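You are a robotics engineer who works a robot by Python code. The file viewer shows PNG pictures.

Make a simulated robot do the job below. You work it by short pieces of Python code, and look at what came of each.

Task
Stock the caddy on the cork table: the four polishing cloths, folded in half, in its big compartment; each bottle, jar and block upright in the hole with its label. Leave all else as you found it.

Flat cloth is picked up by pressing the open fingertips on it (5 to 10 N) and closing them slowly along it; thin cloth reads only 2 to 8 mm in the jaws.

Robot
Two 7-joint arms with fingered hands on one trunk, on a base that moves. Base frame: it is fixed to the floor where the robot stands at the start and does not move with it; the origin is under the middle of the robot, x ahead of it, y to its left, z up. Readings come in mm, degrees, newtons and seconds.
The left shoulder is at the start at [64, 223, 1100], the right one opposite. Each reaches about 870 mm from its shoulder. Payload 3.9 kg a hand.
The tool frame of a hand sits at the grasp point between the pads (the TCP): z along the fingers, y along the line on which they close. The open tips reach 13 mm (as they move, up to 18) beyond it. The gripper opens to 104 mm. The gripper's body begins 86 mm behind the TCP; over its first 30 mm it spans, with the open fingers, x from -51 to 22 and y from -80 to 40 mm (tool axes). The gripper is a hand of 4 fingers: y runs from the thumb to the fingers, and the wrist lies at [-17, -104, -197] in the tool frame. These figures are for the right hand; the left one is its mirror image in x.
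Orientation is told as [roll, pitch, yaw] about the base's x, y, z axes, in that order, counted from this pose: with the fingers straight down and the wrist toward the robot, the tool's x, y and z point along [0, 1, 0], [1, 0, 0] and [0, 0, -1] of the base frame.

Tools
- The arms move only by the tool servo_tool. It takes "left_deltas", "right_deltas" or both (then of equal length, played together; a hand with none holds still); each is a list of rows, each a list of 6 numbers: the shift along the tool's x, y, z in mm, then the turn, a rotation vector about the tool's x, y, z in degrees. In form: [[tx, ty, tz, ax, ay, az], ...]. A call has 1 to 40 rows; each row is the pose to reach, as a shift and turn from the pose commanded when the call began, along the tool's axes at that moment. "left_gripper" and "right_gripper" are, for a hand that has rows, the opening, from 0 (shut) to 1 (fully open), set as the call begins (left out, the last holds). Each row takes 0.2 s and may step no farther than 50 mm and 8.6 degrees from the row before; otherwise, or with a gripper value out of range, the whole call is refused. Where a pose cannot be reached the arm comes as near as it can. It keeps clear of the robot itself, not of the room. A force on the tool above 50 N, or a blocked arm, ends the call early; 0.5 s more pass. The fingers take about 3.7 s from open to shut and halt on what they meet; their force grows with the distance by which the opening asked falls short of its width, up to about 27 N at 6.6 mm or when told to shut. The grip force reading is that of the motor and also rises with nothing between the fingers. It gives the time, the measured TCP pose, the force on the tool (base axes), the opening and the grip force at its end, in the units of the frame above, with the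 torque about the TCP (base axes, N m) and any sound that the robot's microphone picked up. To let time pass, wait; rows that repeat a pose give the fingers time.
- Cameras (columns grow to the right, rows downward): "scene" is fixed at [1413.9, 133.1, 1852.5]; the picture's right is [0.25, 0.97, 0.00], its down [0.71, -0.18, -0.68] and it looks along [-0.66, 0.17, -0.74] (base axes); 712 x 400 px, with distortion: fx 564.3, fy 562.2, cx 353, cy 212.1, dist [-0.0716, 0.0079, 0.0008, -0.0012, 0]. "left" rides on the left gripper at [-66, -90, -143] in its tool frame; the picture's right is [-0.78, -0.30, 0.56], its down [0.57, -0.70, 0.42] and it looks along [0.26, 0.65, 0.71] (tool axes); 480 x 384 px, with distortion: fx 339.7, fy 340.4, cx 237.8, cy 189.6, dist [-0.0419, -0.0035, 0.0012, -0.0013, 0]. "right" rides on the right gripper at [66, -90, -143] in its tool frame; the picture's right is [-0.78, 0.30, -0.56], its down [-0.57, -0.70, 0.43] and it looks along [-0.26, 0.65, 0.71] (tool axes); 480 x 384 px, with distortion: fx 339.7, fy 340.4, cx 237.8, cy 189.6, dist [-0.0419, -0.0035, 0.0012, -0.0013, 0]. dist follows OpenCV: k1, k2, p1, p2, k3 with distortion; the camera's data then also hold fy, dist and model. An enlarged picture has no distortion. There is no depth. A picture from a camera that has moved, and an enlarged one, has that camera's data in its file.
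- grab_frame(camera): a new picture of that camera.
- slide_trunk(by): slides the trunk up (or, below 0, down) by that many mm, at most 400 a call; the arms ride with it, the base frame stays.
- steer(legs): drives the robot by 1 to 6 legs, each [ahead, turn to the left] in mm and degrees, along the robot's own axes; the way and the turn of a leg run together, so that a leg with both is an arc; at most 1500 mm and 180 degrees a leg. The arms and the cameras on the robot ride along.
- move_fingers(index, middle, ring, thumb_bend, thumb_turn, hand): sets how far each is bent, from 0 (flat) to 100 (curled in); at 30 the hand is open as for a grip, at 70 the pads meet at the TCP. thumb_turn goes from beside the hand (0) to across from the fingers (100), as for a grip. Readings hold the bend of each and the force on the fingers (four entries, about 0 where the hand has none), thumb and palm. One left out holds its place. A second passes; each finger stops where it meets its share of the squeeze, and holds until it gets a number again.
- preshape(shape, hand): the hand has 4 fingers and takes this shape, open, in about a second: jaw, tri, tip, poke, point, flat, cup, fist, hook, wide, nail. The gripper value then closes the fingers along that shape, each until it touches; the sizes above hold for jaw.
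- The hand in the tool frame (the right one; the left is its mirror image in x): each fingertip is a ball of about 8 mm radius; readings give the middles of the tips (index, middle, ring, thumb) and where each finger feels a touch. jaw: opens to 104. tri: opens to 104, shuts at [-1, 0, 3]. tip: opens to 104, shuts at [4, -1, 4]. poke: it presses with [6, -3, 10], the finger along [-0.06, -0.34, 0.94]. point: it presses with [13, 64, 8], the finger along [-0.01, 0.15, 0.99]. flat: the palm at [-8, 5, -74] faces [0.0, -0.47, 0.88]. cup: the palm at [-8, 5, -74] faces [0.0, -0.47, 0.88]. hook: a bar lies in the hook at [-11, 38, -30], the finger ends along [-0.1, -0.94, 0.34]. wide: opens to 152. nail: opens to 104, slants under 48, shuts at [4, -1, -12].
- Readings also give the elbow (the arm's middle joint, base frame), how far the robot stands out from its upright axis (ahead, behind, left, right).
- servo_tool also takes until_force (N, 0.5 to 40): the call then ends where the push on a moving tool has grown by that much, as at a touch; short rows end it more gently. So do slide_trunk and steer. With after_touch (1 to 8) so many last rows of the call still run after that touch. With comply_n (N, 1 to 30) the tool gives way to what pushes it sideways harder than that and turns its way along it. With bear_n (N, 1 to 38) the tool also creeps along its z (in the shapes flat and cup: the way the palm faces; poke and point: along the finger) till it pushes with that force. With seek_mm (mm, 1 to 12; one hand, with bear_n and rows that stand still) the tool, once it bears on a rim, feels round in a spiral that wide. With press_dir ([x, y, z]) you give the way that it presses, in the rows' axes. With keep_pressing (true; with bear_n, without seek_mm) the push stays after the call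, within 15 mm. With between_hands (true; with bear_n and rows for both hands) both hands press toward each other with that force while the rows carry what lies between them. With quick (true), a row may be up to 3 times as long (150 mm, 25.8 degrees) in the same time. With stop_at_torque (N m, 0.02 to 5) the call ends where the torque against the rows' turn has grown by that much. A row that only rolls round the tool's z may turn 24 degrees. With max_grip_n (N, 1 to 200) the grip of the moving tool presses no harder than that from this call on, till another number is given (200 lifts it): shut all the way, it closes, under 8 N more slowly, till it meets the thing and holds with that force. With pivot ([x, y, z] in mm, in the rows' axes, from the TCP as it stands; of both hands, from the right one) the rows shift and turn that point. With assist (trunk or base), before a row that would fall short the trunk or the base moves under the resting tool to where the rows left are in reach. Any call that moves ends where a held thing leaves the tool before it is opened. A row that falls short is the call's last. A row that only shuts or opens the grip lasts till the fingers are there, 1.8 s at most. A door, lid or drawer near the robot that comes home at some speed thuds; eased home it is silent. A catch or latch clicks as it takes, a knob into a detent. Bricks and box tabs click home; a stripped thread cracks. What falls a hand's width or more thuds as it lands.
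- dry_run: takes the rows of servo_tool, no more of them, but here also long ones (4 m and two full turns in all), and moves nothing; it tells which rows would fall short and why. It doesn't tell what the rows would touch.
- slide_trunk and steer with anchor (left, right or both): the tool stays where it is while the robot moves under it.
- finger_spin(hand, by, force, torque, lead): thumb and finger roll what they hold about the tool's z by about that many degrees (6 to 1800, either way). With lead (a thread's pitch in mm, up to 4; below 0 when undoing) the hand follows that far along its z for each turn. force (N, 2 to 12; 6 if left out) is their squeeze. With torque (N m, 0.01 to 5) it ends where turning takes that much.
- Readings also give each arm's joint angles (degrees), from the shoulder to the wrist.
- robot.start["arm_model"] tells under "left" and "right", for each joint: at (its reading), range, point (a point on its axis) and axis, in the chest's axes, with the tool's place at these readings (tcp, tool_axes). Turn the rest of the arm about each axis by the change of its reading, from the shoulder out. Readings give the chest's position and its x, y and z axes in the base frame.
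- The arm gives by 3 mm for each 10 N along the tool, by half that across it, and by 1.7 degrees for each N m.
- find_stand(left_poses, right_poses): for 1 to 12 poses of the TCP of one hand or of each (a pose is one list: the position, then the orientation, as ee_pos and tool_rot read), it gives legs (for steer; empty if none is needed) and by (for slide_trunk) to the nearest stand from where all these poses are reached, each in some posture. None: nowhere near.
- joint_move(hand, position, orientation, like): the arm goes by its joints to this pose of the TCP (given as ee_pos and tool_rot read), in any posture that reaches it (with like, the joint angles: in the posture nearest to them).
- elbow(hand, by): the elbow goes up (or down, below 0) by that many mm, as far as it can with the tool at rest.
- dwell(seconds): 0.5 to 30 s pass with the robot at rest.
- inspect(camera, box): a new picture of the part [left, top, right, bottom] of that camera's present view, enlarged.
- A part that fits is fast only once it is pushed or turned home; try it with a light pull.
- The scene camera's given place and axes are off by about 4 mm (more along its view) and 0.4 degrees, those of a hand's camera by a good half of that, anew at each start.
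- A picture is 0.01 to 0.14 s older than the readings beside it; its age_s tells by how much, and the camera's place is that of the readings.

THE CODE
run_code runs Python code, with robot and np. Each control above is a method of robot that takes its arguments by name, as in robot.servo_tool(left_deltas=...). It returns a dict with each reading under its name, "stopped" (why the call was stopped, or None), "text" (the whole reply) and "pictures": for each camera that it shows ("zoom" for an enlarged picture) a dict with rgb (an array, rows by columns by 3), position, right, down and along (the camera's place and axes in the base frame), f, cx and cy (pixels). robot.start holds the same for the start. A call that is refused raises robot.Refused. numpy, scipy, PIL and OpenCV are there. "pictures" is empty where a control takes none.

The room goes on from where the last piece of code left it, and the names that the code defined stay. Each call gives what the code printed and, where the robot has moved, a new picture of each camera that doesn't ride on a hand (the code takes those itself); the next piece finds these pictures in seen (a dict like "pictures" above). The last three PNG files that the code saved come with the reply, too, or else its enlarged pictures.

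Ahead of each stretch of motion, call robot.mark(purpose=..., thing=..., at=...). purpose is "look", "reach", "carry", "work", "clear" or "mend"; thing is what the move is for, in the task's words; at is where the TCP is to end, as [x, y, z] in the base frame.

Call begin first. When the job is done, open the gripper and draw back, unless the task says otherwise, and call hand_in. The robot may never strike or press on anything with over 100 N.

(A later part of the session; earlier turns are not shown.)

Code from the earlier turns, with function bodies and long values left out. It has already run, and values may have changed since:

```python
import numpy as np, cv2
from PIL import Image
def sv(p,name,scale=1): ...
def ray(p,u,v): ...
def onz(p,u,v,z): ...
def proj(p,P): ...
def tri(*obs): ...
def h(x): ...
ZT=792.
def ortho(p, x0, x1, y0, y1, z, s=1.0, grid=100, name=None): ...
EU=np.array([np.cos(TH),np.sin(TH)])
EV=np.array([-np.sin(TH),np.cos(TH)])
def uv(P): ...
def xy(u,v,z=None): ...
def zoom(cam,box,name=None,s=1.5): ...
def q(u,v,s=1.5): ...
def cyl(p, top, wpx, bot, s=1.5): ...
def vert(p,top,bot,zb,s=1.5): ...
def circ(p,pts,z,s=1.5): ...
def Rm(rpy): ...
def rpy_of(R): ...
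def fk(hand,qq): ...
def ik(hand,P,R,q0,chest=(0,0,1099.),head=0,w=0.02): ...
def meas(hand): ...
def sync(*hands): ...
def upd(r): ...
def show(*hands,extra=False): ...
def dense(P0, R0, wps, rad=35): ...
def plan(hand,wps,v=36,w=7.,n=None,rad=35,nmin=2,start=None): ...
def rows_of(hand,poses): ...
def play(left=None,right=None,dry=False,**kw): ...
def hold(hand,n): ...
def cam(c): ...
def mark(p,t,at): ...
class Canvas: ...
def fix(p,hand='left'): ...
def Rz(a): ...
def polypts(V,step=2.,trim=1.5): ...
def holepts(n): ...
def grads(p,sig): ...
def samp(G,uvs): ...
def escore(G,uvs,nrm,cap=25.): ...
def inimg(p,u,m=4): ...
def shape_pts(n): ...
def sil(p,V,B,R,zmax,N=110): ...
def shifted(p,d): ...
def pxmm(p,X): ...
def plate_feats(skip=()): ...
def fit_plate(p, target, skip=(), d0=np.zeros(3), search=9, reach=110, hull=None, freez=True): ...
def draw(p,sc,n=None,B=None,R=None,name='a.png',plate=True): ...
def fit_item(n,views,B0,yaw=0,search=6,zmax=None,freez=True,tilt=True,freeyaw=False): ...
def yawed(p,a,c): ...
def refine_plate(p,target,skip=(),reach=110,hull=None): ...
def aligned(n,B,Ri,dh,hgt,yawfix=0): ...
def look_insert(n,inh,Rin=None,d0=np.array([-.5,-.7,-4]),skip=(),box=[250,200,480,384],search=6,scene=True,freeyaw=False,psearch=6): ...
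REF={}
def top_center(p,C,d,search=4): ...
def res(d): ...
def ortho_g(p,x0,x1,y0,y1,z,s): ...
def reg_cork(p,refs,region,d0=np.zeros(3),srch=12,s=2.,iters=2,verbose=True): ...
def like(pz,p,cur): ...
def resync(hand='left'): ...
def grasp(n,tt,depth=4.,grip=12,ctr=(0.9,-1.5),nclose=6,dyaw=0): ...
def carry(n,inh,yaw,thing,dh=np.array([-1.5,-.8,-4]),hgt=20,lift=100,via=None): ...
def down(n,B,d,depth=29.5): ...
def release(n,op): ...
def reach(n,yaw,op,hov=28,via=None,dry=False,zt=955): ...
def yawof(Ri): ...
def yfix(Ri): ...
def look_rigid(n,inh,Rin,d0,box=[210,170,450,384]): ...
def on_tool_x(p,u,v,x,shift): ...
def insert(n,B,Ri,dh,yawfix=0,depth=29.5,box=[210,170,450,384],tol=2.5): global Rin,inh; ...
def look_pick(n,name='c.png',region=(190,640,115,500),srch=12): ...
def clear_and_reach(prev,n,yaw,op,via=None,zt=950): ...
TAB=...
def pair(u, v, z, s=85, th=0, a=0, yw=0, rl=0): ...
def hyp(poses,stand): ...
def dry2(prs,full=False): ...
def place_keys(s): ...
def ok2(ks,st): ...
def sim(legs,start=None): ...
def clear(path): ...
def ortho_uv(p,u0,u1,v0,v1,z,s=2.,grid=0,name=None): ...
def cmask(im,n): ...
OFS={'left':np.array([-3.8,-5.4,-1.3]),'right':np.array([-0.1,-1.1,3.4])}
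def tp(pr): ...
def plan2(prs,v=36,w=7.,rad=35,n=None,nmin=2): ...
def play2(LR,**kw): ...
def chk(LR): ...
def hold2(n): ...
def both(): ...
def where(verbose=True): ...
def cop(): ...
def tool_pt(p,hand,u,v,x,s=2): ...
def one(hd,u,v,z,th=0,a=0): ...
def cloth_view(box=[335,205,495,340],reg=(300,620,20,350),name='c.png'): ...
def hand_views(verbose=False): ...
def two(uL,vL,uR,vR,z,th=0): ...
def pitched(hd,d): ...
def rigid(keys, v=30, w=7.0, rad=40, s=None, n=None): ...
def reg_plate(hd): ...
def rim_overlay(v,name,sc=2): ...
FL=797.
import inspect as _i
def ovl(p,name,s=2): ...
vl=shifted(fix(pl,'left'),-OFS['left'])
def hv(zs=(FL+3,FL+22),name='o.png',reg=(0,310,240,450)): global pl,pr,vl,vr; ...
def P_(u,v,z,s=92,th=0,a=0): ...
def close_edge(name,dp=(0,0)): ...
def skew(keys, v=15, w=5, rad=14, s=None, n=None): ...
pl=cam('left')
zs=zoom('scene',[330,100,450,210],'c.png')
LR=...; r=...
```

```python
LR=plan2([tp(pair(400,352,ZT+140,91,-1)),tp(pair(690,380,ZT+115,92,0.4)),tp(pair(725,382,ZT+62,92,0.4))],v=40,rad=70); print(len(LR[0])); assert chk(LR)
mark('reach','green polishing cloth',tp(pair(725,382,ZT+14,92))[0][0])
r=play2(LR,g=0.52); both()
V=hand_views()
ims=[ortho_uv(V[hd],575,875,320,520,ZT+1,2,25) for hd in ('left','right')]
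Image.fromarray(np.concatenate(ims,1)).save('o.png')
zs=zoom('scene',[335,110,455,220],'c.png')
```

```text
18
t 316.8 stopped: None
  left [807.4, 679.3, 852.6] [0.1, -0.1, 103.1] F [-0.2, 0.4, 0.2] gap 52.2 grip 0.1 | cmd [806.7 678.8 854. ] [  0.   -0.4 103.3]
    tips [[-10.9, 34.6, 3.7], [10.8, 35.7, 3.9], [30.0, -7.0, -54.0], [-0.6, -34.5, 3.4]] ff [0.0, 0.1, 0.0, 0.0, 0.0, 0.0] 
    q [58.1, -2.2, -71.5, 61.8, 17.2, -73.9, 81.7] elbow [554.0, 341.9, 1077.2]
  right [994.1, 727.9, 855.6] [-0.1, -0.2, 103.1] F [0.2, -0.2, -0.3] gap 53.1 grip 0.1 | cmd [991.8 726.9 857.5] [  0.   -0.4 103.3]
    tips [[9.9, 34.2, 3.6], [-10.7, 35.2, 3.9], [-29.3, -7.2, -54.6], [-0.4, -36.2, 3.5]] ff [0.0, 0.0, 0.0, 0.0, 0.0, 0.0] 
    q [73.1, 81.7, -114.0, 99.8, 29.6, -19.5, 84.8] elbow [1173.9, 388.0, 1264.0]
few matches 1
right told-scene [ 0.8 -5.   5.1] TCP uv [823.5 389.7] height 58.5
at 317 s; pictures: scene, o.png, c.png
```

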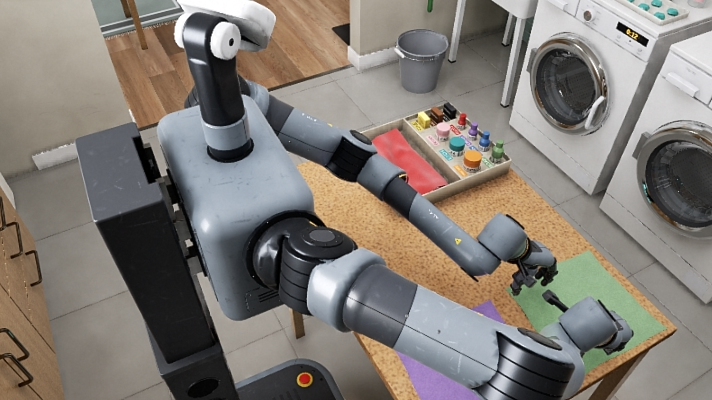

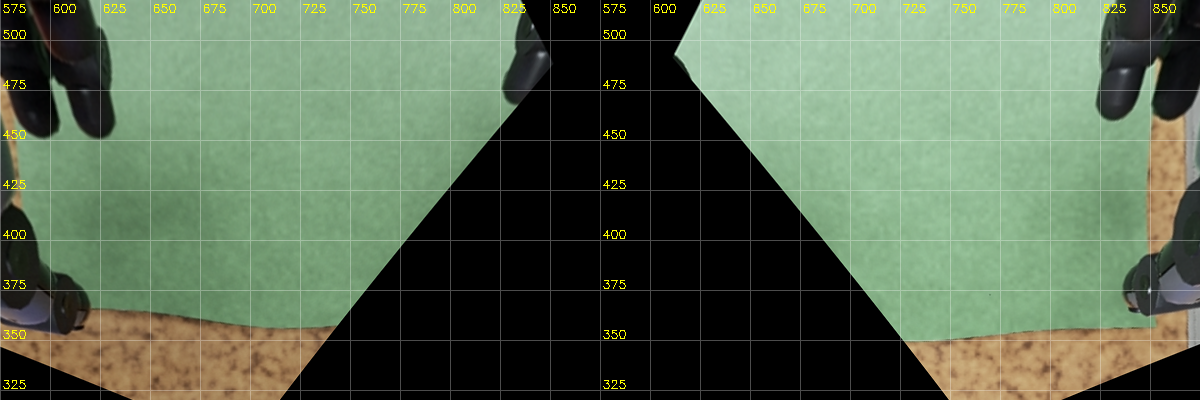

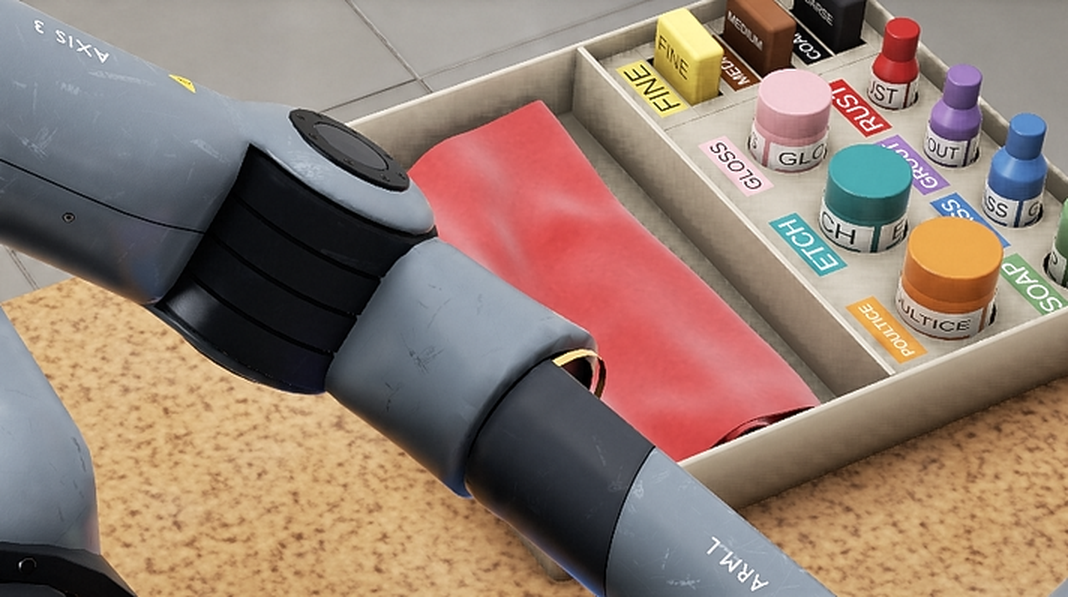

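```python
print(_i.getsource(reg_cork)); print(type(TAB), list(REF))
pL=fix(cam('left'),'left'); vL=shifted(pL,-OFS['left'])
T=TAB if not isinstance(TAB,(list,tuple)) else TAB[0]
ims=[ortho_uv(vL,540,880,320,630,ZT+1,1.8,25),ortho_uv(T,540,880,320,630,ZT+1,1.8,25)]
Image.fromarray(np.concatenate(ims,1)).save('o.png'); sv(pL,'l.png',2)
```

```text
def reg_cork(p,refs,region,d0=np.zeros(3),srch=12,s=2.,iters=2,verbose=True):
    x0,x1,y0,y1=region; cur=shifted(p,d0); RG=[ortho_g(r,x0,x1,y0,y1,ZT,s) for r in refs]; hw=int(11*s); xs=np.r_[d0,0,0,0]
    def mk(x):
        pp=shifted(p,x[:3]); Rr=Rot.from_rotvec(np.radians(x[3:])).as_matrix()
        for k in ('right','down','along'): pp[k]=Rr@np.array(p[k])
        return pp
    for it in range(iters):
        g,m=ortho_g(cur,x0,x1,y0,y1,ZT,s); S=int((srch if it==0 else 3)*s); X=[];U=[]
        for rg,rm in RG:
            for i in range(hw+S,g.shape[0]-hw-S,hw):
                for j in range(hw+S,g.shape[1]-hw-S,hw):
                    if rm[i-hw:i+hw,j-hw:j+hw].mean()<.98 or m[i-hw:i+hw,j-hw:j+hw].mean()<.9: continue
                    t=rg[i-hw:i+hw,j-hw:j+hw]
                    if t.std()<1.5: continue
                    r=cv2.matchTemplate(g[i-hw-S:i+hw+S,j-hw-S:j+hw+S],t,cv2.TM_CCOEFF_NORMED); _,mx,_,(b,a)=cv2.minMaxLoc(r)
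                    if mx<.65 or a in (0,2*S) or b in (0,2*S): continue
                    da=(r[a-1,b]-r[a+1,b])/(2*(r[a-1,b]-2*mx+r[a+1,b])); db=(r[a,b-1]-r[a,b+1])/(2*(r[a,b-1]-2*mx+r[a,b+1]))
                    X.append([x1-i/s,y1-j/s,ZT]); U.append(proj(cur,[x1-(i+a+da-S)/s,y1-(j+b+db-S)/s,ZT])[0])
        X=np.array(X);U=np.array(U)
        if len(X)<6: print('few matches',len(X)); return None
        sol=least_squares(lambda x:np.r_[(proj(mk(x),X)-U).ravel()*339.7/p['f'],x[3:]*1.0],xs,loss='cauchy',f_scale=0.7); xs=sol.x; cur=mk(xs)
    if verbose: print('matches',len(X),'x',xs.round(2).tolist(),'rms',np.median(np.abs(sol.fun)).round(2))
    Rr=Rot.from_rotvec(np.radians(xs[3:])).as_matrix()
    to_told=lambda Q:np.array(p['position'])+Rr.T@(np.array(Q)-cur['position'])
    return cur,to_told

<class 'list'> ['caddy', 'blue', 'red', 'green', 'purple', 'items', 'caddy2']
at 317 s; pictures: o.png, l.png
```

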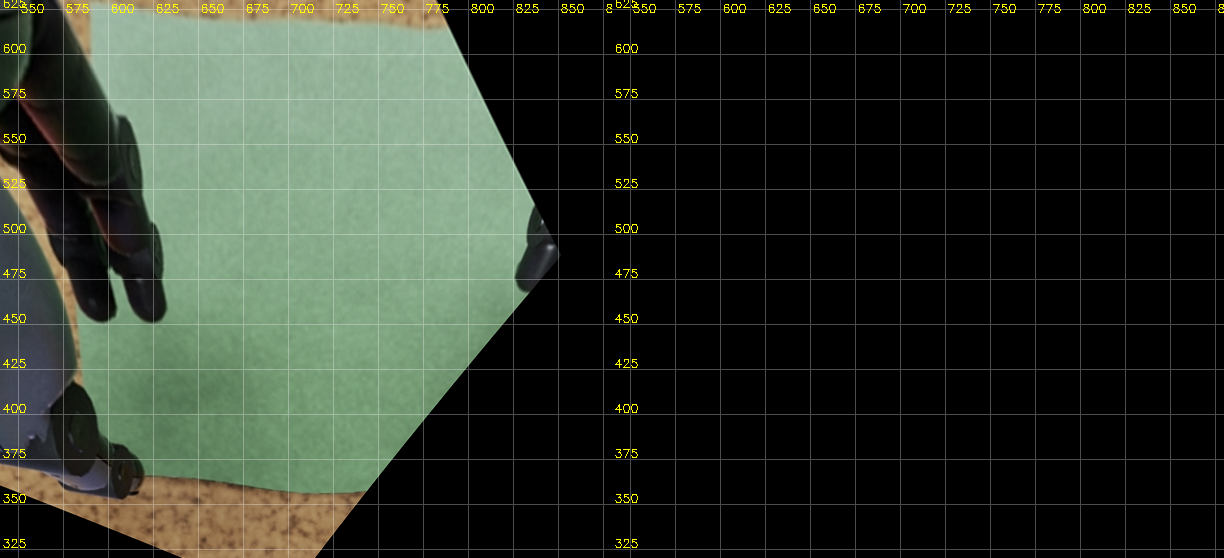

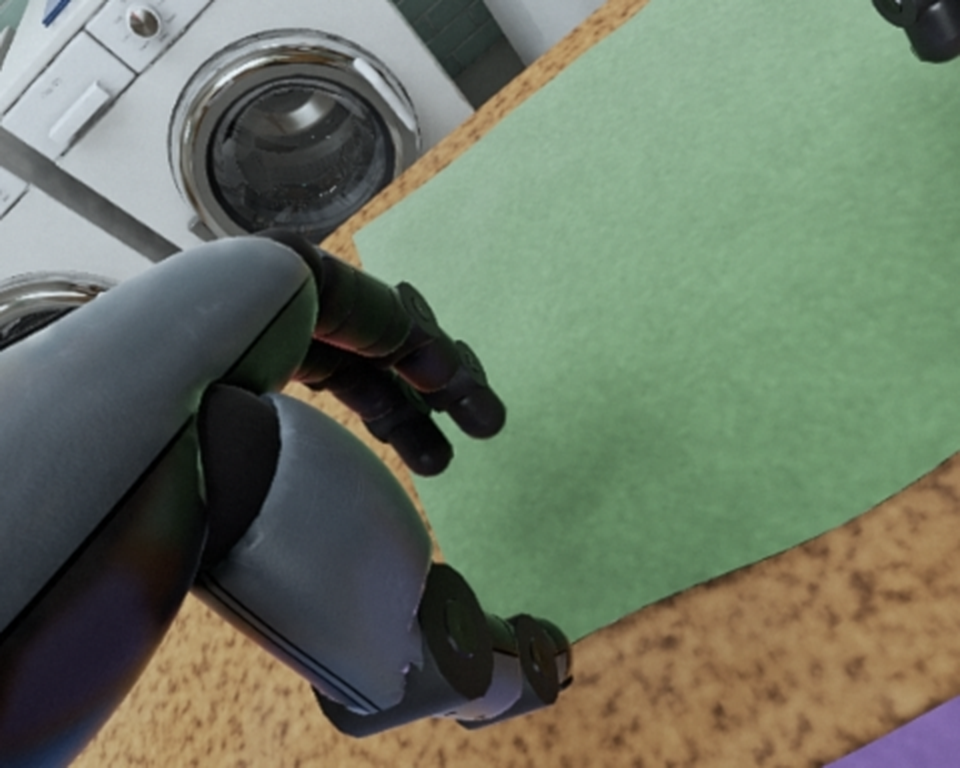

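```python
P,R=meas('left')
r=reg_cork(pL,TAB+[V['right'],REF['green'],REF['purple']],(P[0]-260,P[0]+300,P[1]-220,P[1]+330),d0=-OFS['left']+np.r_[EU*6-EV*5,0],srch=8)
if r:
    v,t_=r; Q=np.r_[P[:2],ZT]; o=t_(Q)-Q; print('told-scene',o,'TCP uv',uv(P-o),'height',P[2]-o[2]-ZT)
else: v=vL
ims=[ortho_uv(x,560,880,320,630,ZT+1,1.6,25) for x in (v,REF['green'],V['right'])]
Image.fromarray(np.concatenate(ims,1)).save('o.png')
```

```text
matches 51 x [9.39, -0.21, -0.09, -0.3, -1.42, -0.16] rms 0.11
told-scene [-14.6   1.    2.9] TCP uv [644.2 376. ] height 57.7082783252838
at 317 s; pictures: o.png
```

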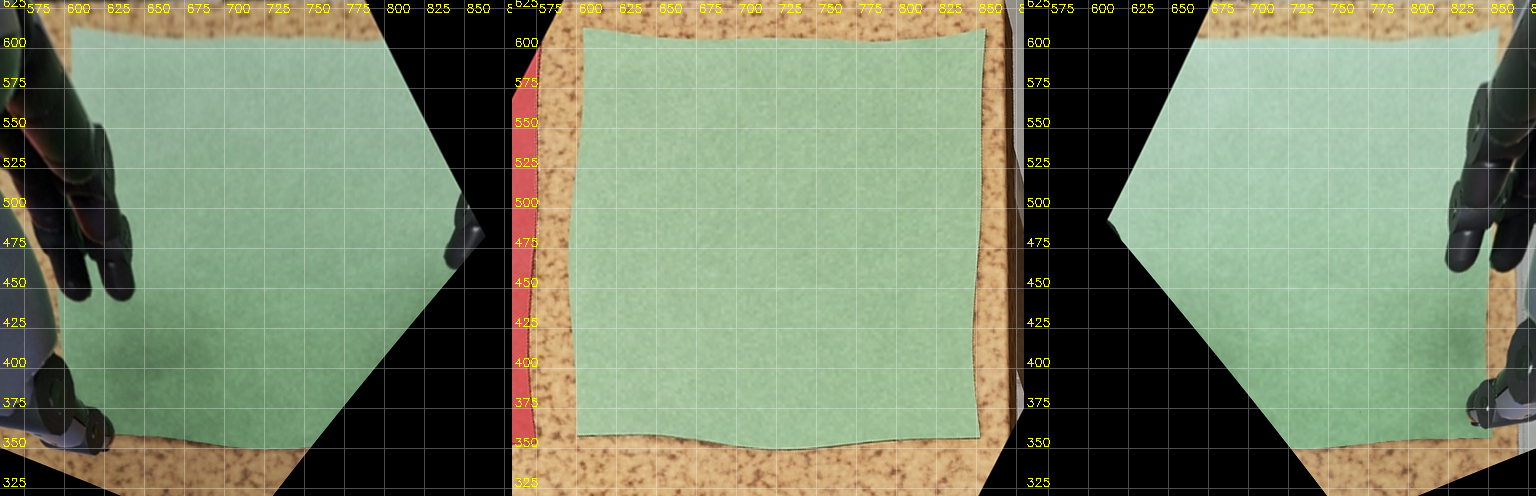

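```python
OF_CAD={'left':np.array([-3.0,-2.8,0.]),'right':np.array([3.0,3.0,3.5])}
OF_RED={'left':np.array([-4.4,-3.9,0.9]),'right':np.array([2.8,-2.2,3.5])}
OF_GRN={'left':np.array([-14.0,0.8,2.5]),'right':np.array([0.8,-5.0,5.1])}
OFS.update({k:v.copy() for k,v in OF_GRN.items()})
LR=plan2([two(634,383,818,380,ZT+32,0.3),[one('left',634,383,ZT+20,0.4),one('right',818,380,ZT+20,0.0)]],v=14,rad=10); assert chk(LR)
play2(LR); play2(hold2(4),bear_n=7); both(); cop()
zoom('left',[190,180,330,384],'a.png',2); zoom('right',[150,180,290,384],'b.png',2)
```

```text
t 319.6 stopped: None
  left [796.2, 684.2, 812.0] [0.1, -0.9, 103.1] F [-0.2, 2.2, 6.5] gap 54.0 grip 0.0 | cmd [796.2 684.2 812. ] [  0.1  -0.9 103.1]
    tips [[-10.9, 34.6, 3.7], [10.8, 35.7, 3.9], [30.0, -7.0, -54.0], [-0.3, -35.2, 3.4]] ff [0.0, 0.0, 0.1, 0.0, 0.0, 0.0] 
    q [62.5, -1.0, -84.0, 56.6, 24.8, -65.3, 89.5] elbow [552.0, 351.0, 1092.1]
  right [992.5, 719.0, 812.6] [-0.1, -0.4, 103.0] F [0.7, -0.8, 7.3] gap 52.6 grip 0.1 | cmd [992.5 719.  812.6] [ -0.1  -0.4 103. ]
    tips [[10.4, 33.8, 3.7], [-11.9, 34.2, 4.0], [-29.3, -7.2, -54.6], [-0.4, -36.2, 3.5]] ff [0.0, 0.1, 0.0, 0.0, 0.4, 0.0] 
    q [62.6, 77.8, -107.7, 94.4, 19.3, -18.5, 92.1] elbow [1172.0, 391.0, 1229.9]
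  ! right_touch: [-, -, -, [4.3, -39.1, 11.5]]
left F tool [-0.3  2.3 -6.5] T [-181.5   29.3   20.1] centre of pressure x,y 5.2 22.8
right F tool [-0.5 -0.9 -7.3] T [-280.3  -75.1   20. ] centre of pressure x,y -9.2 40.2
at 320 s; pictures: scene, a.png, b.png
```

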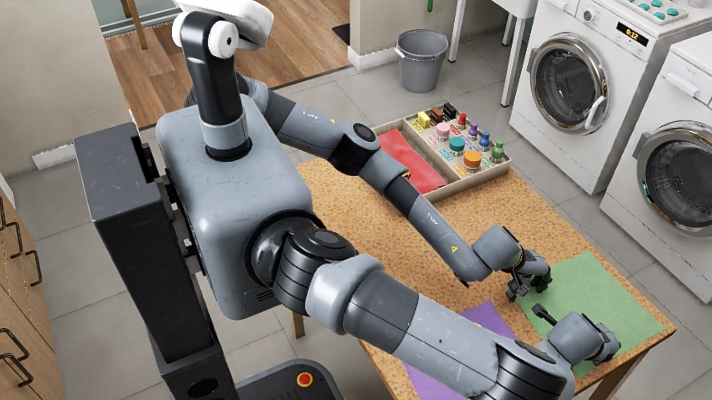

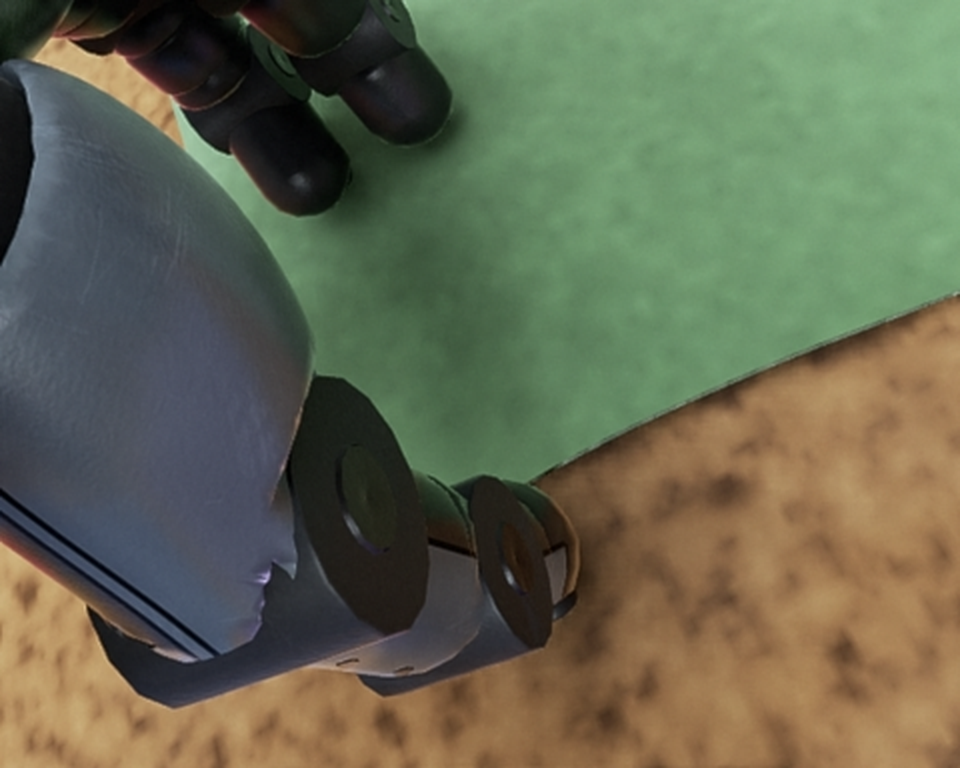

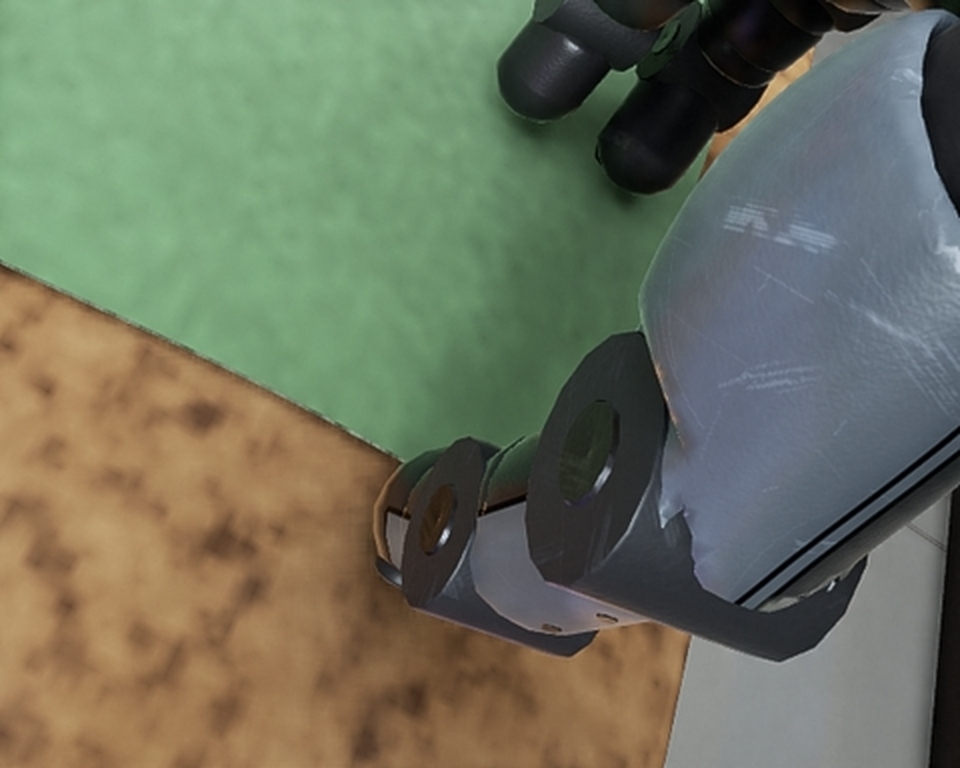

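```python
play2([[pitched('left',-0.9)]*4,[pitched('right',-0.9)]*4],bear_n=7); both(); cop()
```

```text
t 320.9 stopped: None
  left [796.2, 684.3, 811.9] [0.2, -1.5, 103.1] F [-0.3, 1.4, 6.9] gap 53.7 grip 0.0 | cmd [796.2 684.3 811.9] [  0.2  -1.5 103.1]
    tips [[-10.9, 34.6, 3.7], [10.8, 35.7, 3.9], [30.0, -7.0, -54.0], [-0.3, -35.2, 3.4]] ff [0.0, 0.1, 0.1, 0.1, 0.4, 0.0] 
    q [62.4, -0.9, -84.4, 56.8, 24.0, -65.4, 90.1] elbow [550.9, 351.1, 1091.0]
  right [992.8, 718.5, 813.3] [-0.2, -0.9, 103.1] F [1.0, -0.7, 7.9] gap 53.5 grip 0.1 | cmd [992.8 718.5 813.3] [ -0.2  -0.9 103.1]
    tips [[9.9, 35.2, 4.2], [-10.7, 33.9, 3.4], [-29.3, -7.2, -54.6], [-1.2, -34.7, 2.6]] ff [0.0, 0.0, 0.0, 0.0, 4.9, 0.0] 
    q [61.7, 78.1, -106.7, 94.7, 17.9, -18.7, 92.7] elbow [1174.2, 388.9, 1229.2]
  ! left_touch: [-, -, -, [-4.3, -40.1, 13.4]]
  ! right_touch: [-, -, -, [4.0, -40.2, 13.7]]
left F tool [-0.   1.6 -6.9] T [-149.3   67.9    1.3] centre of pressure x,y 9.9 18.2
right F tool [-0.8 -0.8 -7.9] T [ 55.5 -17.7 -10.5] centre of pressure x,y -0.6 -5.5
at 321 s; pictures: scene
```

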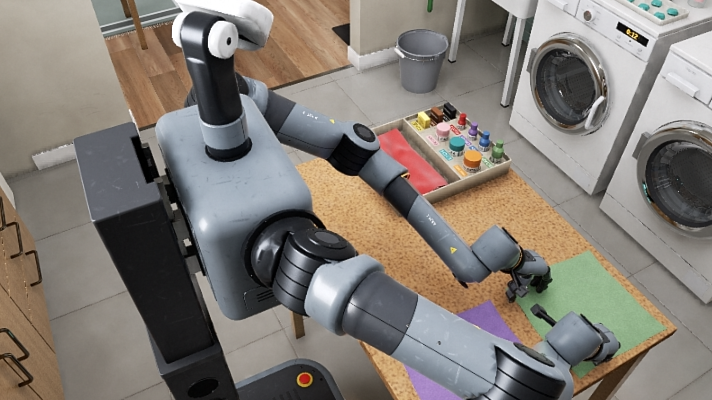

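```python
close_edge('green polishing cloth',(-0.5,0))
sv(cam('left'),'a.png',2); sv(cam('right'),'b.png',2)
```

```text
t 323.8 stopped: None
  left [791.7, 707.3, 812.1] [0.0, -1.5, 103.0] F [1.8, -2.0, 5.5] gap 3.4 grip 27.1 | cmd [791.7 707.3 812.1] [ -0.   -1.5 103. ]
    tips [[-6.4, -2.9, 1.9], [10.9, -5.0, -1.9], [29.7, -7.1, -58.3], [-0.8, -16.5, 1.9]] ff [0.0, 0.0, 0.1, 0.0, 0.0, 0.0] 
    q [64.1, -4.1, -83.7, 48.3, 26.4, -61.0, 86.9] elbow [569.0, 352.1, 1097.0]
  right [987.0, 741.4, 812.0] [-0.1, -0.6, 103.1] F [-0.1, -3.1, 4.3] gap 3.0 grip 27.2 | cmd [987.  741.4 812. ] [ -0.1  -0.6 103.1]
    tips [[5.9, -3.9, 1.8], [-11.7, -5.1, -0.6], [-29.3, -7.1, -59.1], [0.0, -21.1, 2.1]] ff [0.0, 0.1, 0.0, 0.0, 3.2, 0.0] 
    q [64.6, 74.1, -108.9, 89.8, 23.7, -17.3, 89.6] elbow [1158.0, 403.9, 1226.1]
  ! right_touch: [-, -, -, [3.5, -23.0, 12.1]]
t 325.0 stopped: None
  left [790.6, 709.2, 813.3] [0.0, -1.6, 103.2] F [1.5, 0.4, 2.7] gap 0.0 grip 27.3 | cmd [791.7 707.3 815.6] [ -0.   -1.5 103. ]
    tips [[-6.4, -2.9, 1.9], [11.8, -6.7, 0.6], [29.5, -3.8, -63.8], [0.2, -15.6, 2.1]] ff [0.1, 0.0, 0.0, 0.1, 0.1, 0.1] 
    q [67.2, -2.6, -88.7, 50.2, 31.0, -60.3, 90.1] elbow [563.9, 359.1, 1108.0]
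  right [987.0, 743.3, 812.4] [-0.1, -0.7, 103.0] F [-0.6, -0.8, 0.4] gap 0.0 grip 26.7 | cmd [987.  741.4 815.5] [ -0.1  -0.6 103.1]
    tips [[6.5, -4.0, 1.7], [-11.0, -7.1, -0.4], [-29.8, -4.9, -65.2], [0.1, -19.4, 1.9]] ff [0.1, 0.1, 0.0, 0.0, 0.0, 0.1] 
    q [64.7, 74.4, -108.8, 90.1, 23.6, -17.4, 89.6] elbow [1159.1, 404.1, 1226.1]
at 325 s; pictures: scene, a.png, b.png
```

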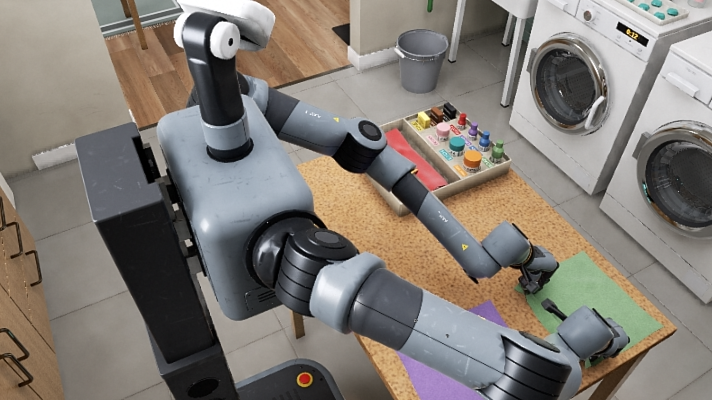

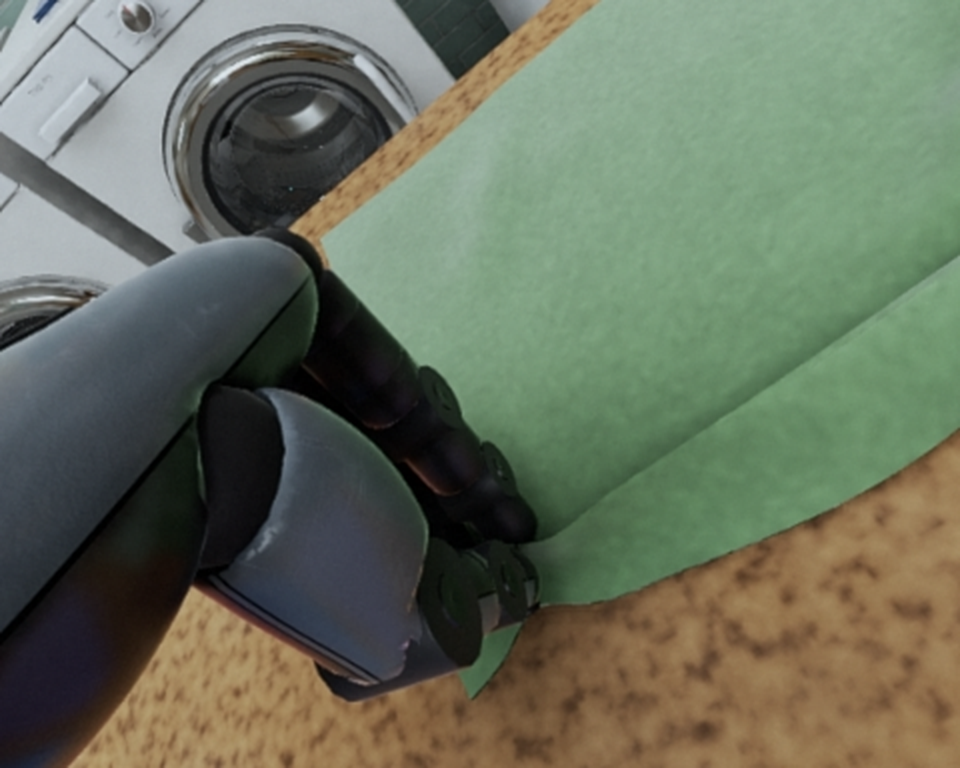

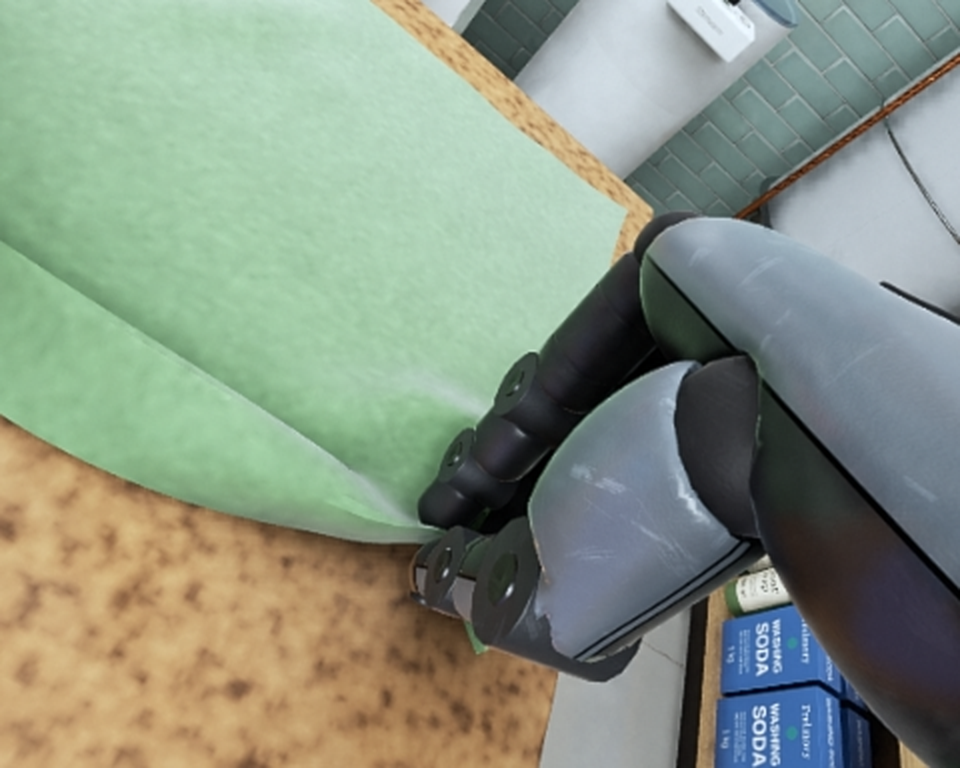

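```python
sync()
print([uv(meas(hd)[0]-OFS[hd]) for hd in ('left','right')])
mark('carry','green polishing cloth',tp(pair(153,330,FL+60,90))[0][0])
LR=plan2([two(635.5,408,816.5,407,ZT+75,0.5)],v=10); assert chk(LR)
play2(LR); both()
sv(cam('left'),'a.png',2); sv(cam('right'),'b.png',2)
```

```text
[array([634.2, 409.3]), array([820.1, 406.3])]
t 327.0 stopped: None
  left [791.9, 708.7, 868.7] [0.4, -0.7, 103.3] F [0.2, 0.3, 0.0] gap 0.0 grip 26.8 | cmd [792.2 708.3 869.5] [ -0.   -0.5 103.3]
    tips [[-6.4, -2.9, 1.9], [11.8, -6.7, 0.6], [29.5, -3.8, -63.8], [0.2, -15.6, 2.1]] ff [0.1, 0.1, 0.0, 0.0, 0.1, 0.0] 
    q [73.1, 2.7, -86.9, 60.4, 36.7, -66.8, 89.6] elbow [544.1, 376.0, 1140.0]
  right [983.6, 743.4, 871.7] [-0.1, -0.7, 103.4] F [-0.3, -0.2, -0.1] gap 0.0 grip 26.6 | cmd [983.4 743.1 872.1] [ -0.   -0.5 103.3]
    tips [[6.5, -4.0, 1.7], [-11.0, -7.1, -0.4], [-29.8, -4.9, -65.2], [0.3, -18.0, 1.6]] ff [0.1, 0.0, 0.1, 0.0, 0.0, 0.1] 
    q [76.2, 80.2, -114.7, 98.9, 34.7, -20.1, 81.2] elbow [1166.1, 394.8, 1270.8]
at 327 s; pictures: scene, a.png, b.png
```

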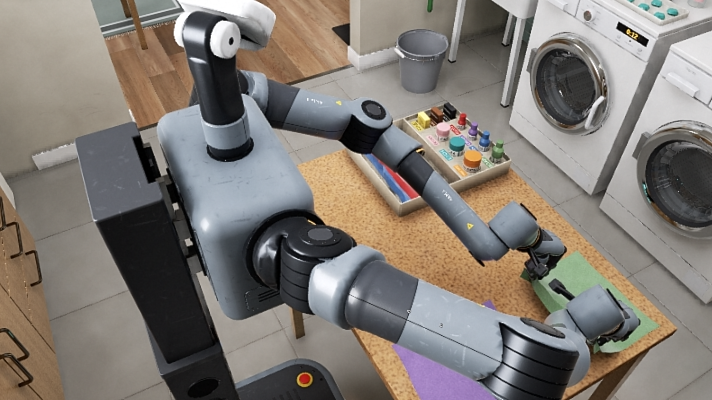

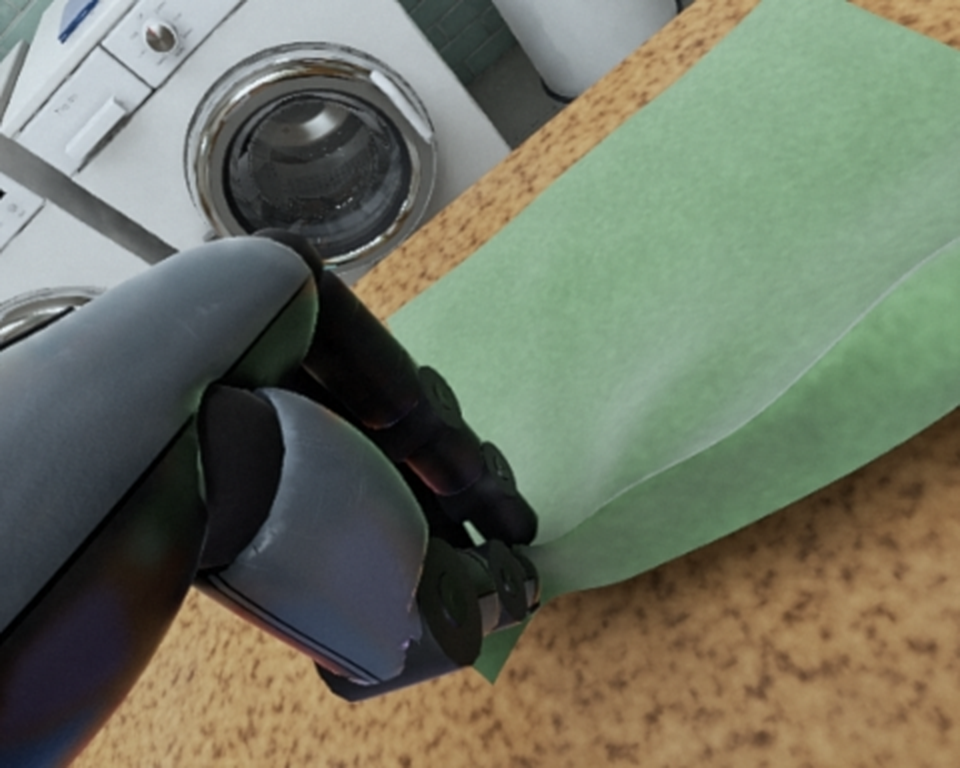

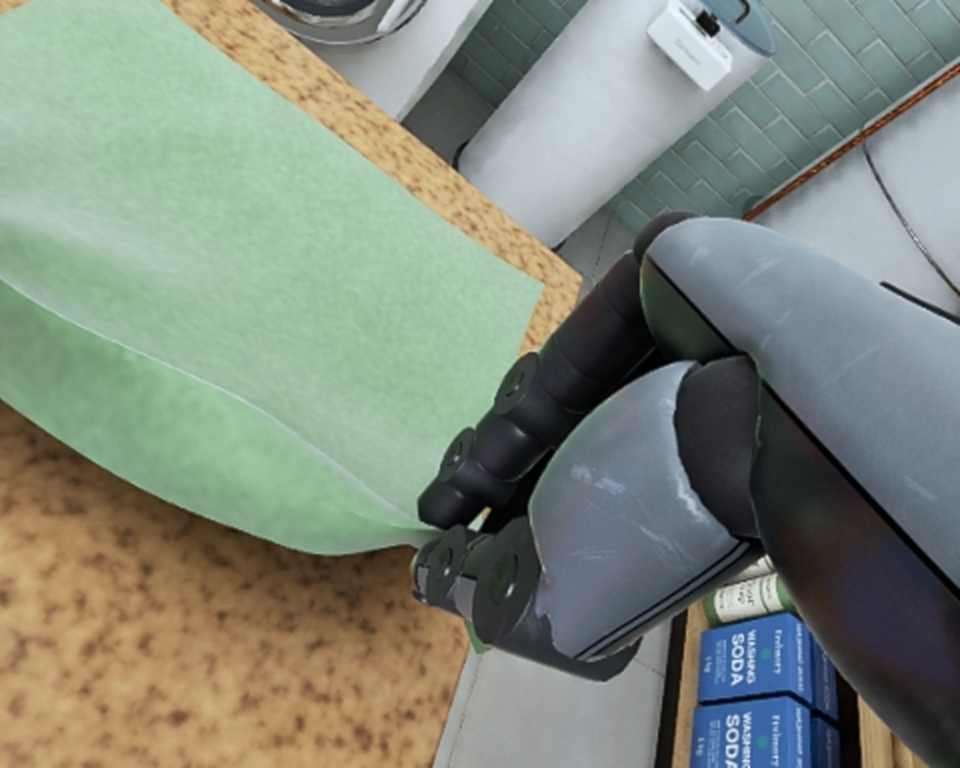

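```python
def tpo(pr,of): return [(pr[0][0]+of['left'],pr[0][1]),(pr[1][0]+of['right'],pr[1][1])]
def mixo(a,b,t): return {k:a[k]*(1-t)+b[k]*t for k in a}
S_=90
prs=[tpo(pair(722,412,ZT+190,90.5),OF_GRN),tpo(pair(690,390,ZT+312,90),mixo(OF_GRN,OF_RED,.15)),tpo(pair(447,345,ZT+318,90),OF_RED),tpo(pair(155,300,ZT+312,90),OF_CAD)]
LR=plan2(prs,v=30,rad=70); print(len(LR[0])); assert chk(LR)
play2(LR); OFS.update({k:v.copy() for k,v in OF_CAD.items()}); both()
vL,dL=reg_plate('left'); vR,dR=reg_plate('right'); rim_overlay(vL,'a.png'); rim_overlay(vR,'b.png'); zs=zoom('scene',[330,60,510,220],'c.png')
```

```text
29
t 333.3 stopped: None
  left [272.5, 468.4, 1104.7] [0.2, 0.0, 103.4] F [0.0, 0.5, -0.1] gap 0.0 grip 27.7 | cmd [ 272.8  468.3 1104. ] [  0.    0.  103.3]
    tips [[-6.4, -2.9, 1.9], [11.8, -6.7, 0.6], [29.5, -3.8, -63.8], [0.2, -15.6, 2.1]] ff [0.1, 0.1, 0.0, 0.1, 0.0, 0.0] 
    q [45.4, 123.4, -49.9, 132.4, 86.8, -40.8, 41.6] elbow [283.0, 17.0, 1372.2]
  right [454.8, 513.0, 1106.7] [0.0, -0.2, 103.4] F [0.0, -0.3, -0.2] gap 0.0 grip 27.2 | cmd [ 454.   515.5 1107.5] [  0.    0.  103.3]
    tips [[6.5, -4.0, 1.7], [-11.0, -7.1, -0.4], [-29.8, -4.9, -65.2], [0.3, -18.0, 1.6]] ff [0.1, 0.0, 0.0, 0.1, 0.0, 0.1] 
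    q [122.5, 19.0, -96.5, 97.2, 81.5, -70.0, 106.2] elbow [833.9, 420.9, 1400.1]
left shift [15.5  3.3 -7.8] [-0.1 -0.1 -0.2 -0.4] 0.34
right shift [-1.2 -2.2 -6.7] [0.1 0.5 0.8 0.8] 0.36
at 334 s; pictures: scene, a.png, b.png, c.png
```

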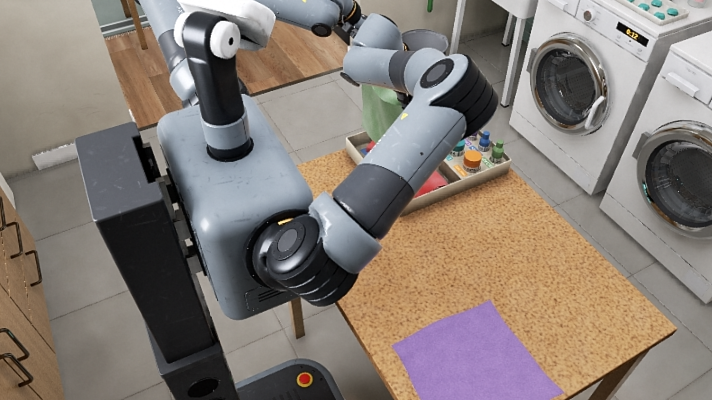

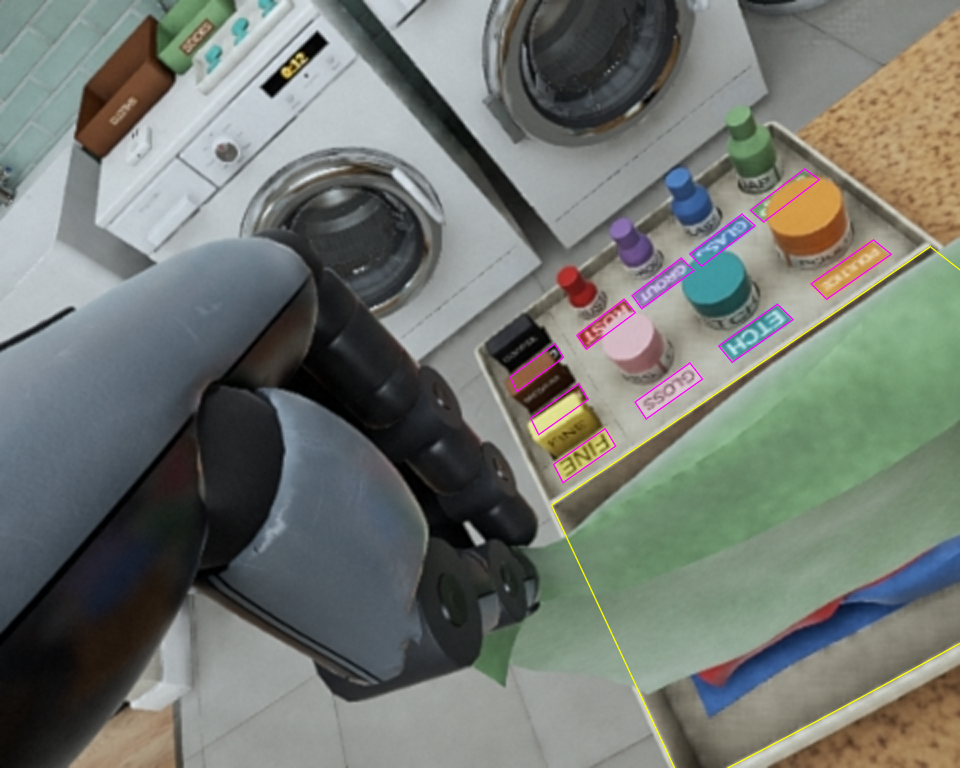

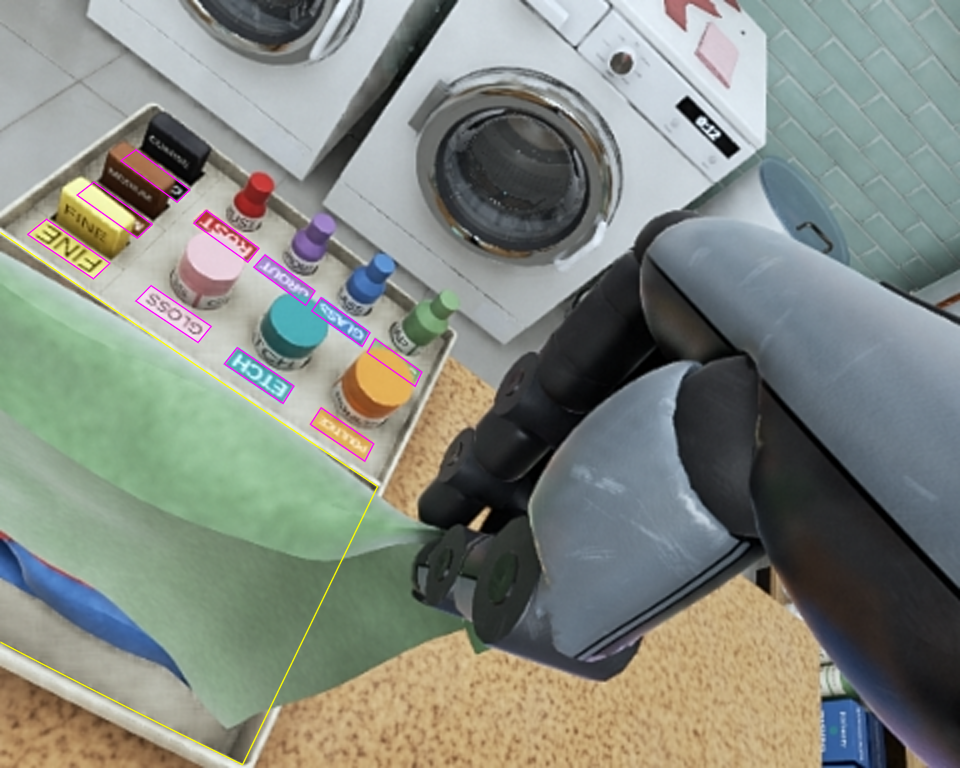

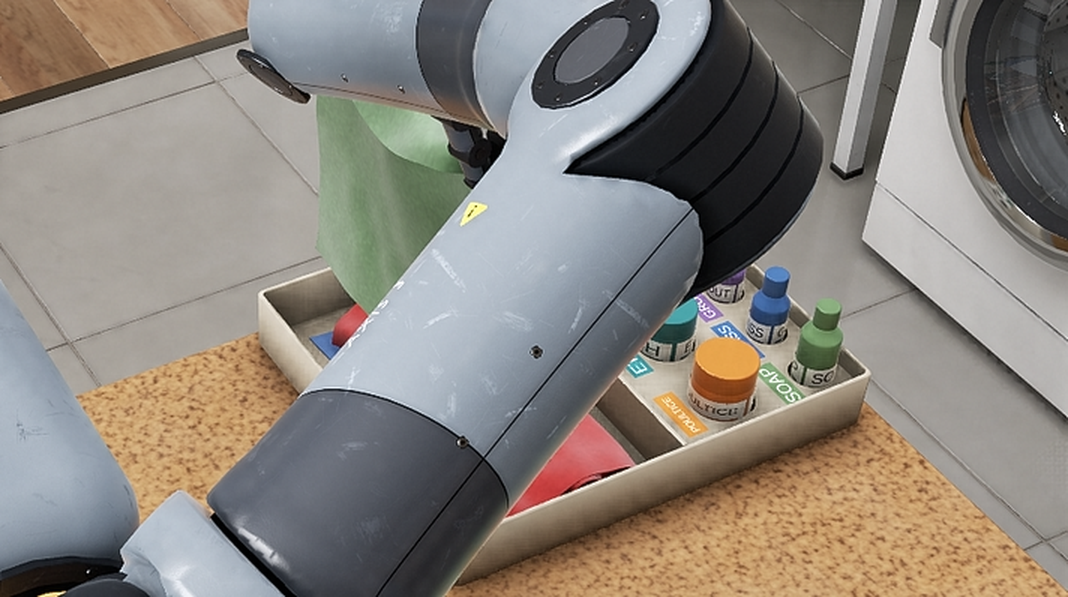

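```python
X,e=tri((vL,h(646),h(693)),(zs,*q(316,250))); print('left lower corner',uv(X),X[2],e)
for z in (X[2]-10,X[2],X[2]+10): print('right lower corner at z',z,uv(onz(vR,h(229),h(728),z)))
for hd,d in (('left',dL),('right',dR)): print(hd,'TCP by plate',uv(meas(hd)[0]+d),meas(hd)[0][2]+d[2])
ims=[ortho_uv(v_,0,310,240,450,X[2],2,25) for v_ in (vL,vR)]
Image.fromarray(np.concatenate(ims,1)).save('o.png')
# rotation of the left camera from far features, against the last picture taken in the known posture
def far_rot(pa,pb):
    a=cv2.cvtColor(np.asarray(pa['rgb']).astype(np.uint8),cv2.COLOR_RGB2GRAY); b=cv2.cvtColor(np.asarray(pb['rgb']).astype(np.uint8),cv2.COLOR_RGB2GRAY)
    a=cv2.resize(a,None,fx=2,fy=2); b=cv2.resize(b,None,fx=2,fy=2)
    s=cv2.SIFT_create(); ka,da=s.detectAndCompute(a,None); kb,db=s.detectAndCompute(b,None)
    m=[x for x,y in cv2.BFMatcher().knnMatch(da,db,k=2) if x.distance<.7*y.distance]
    A=np.array([ka[x.queryIdx].pt for x in m]); B=np.array([kb[x.trainIdx].pt for x in m]); k=np.linalg.norm(A-B,axis=1)>4
    return (A[k]+.5)/2-.5,(B[k]+.5)/2-.5
A,B=far_rot(vl,vL); print(len(A))
```

```text
left lower corner [ 27.4 293.6] 881.4211463532286 [2.2, 2.2]
right lower corner at z 871.4211463532286 [274.  266.5]
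right lower corner at z 881.4211463532286 [271.6 264.9]
right lower corner at z 891.4211463532286 [269.2 263.3]
left TCP by plate [ 77.  297.8] 1096.9353816966413
right TCP by plate [247.1 297.8] 1100.0228897891727
52
at 334 s; pictures: o.png
```

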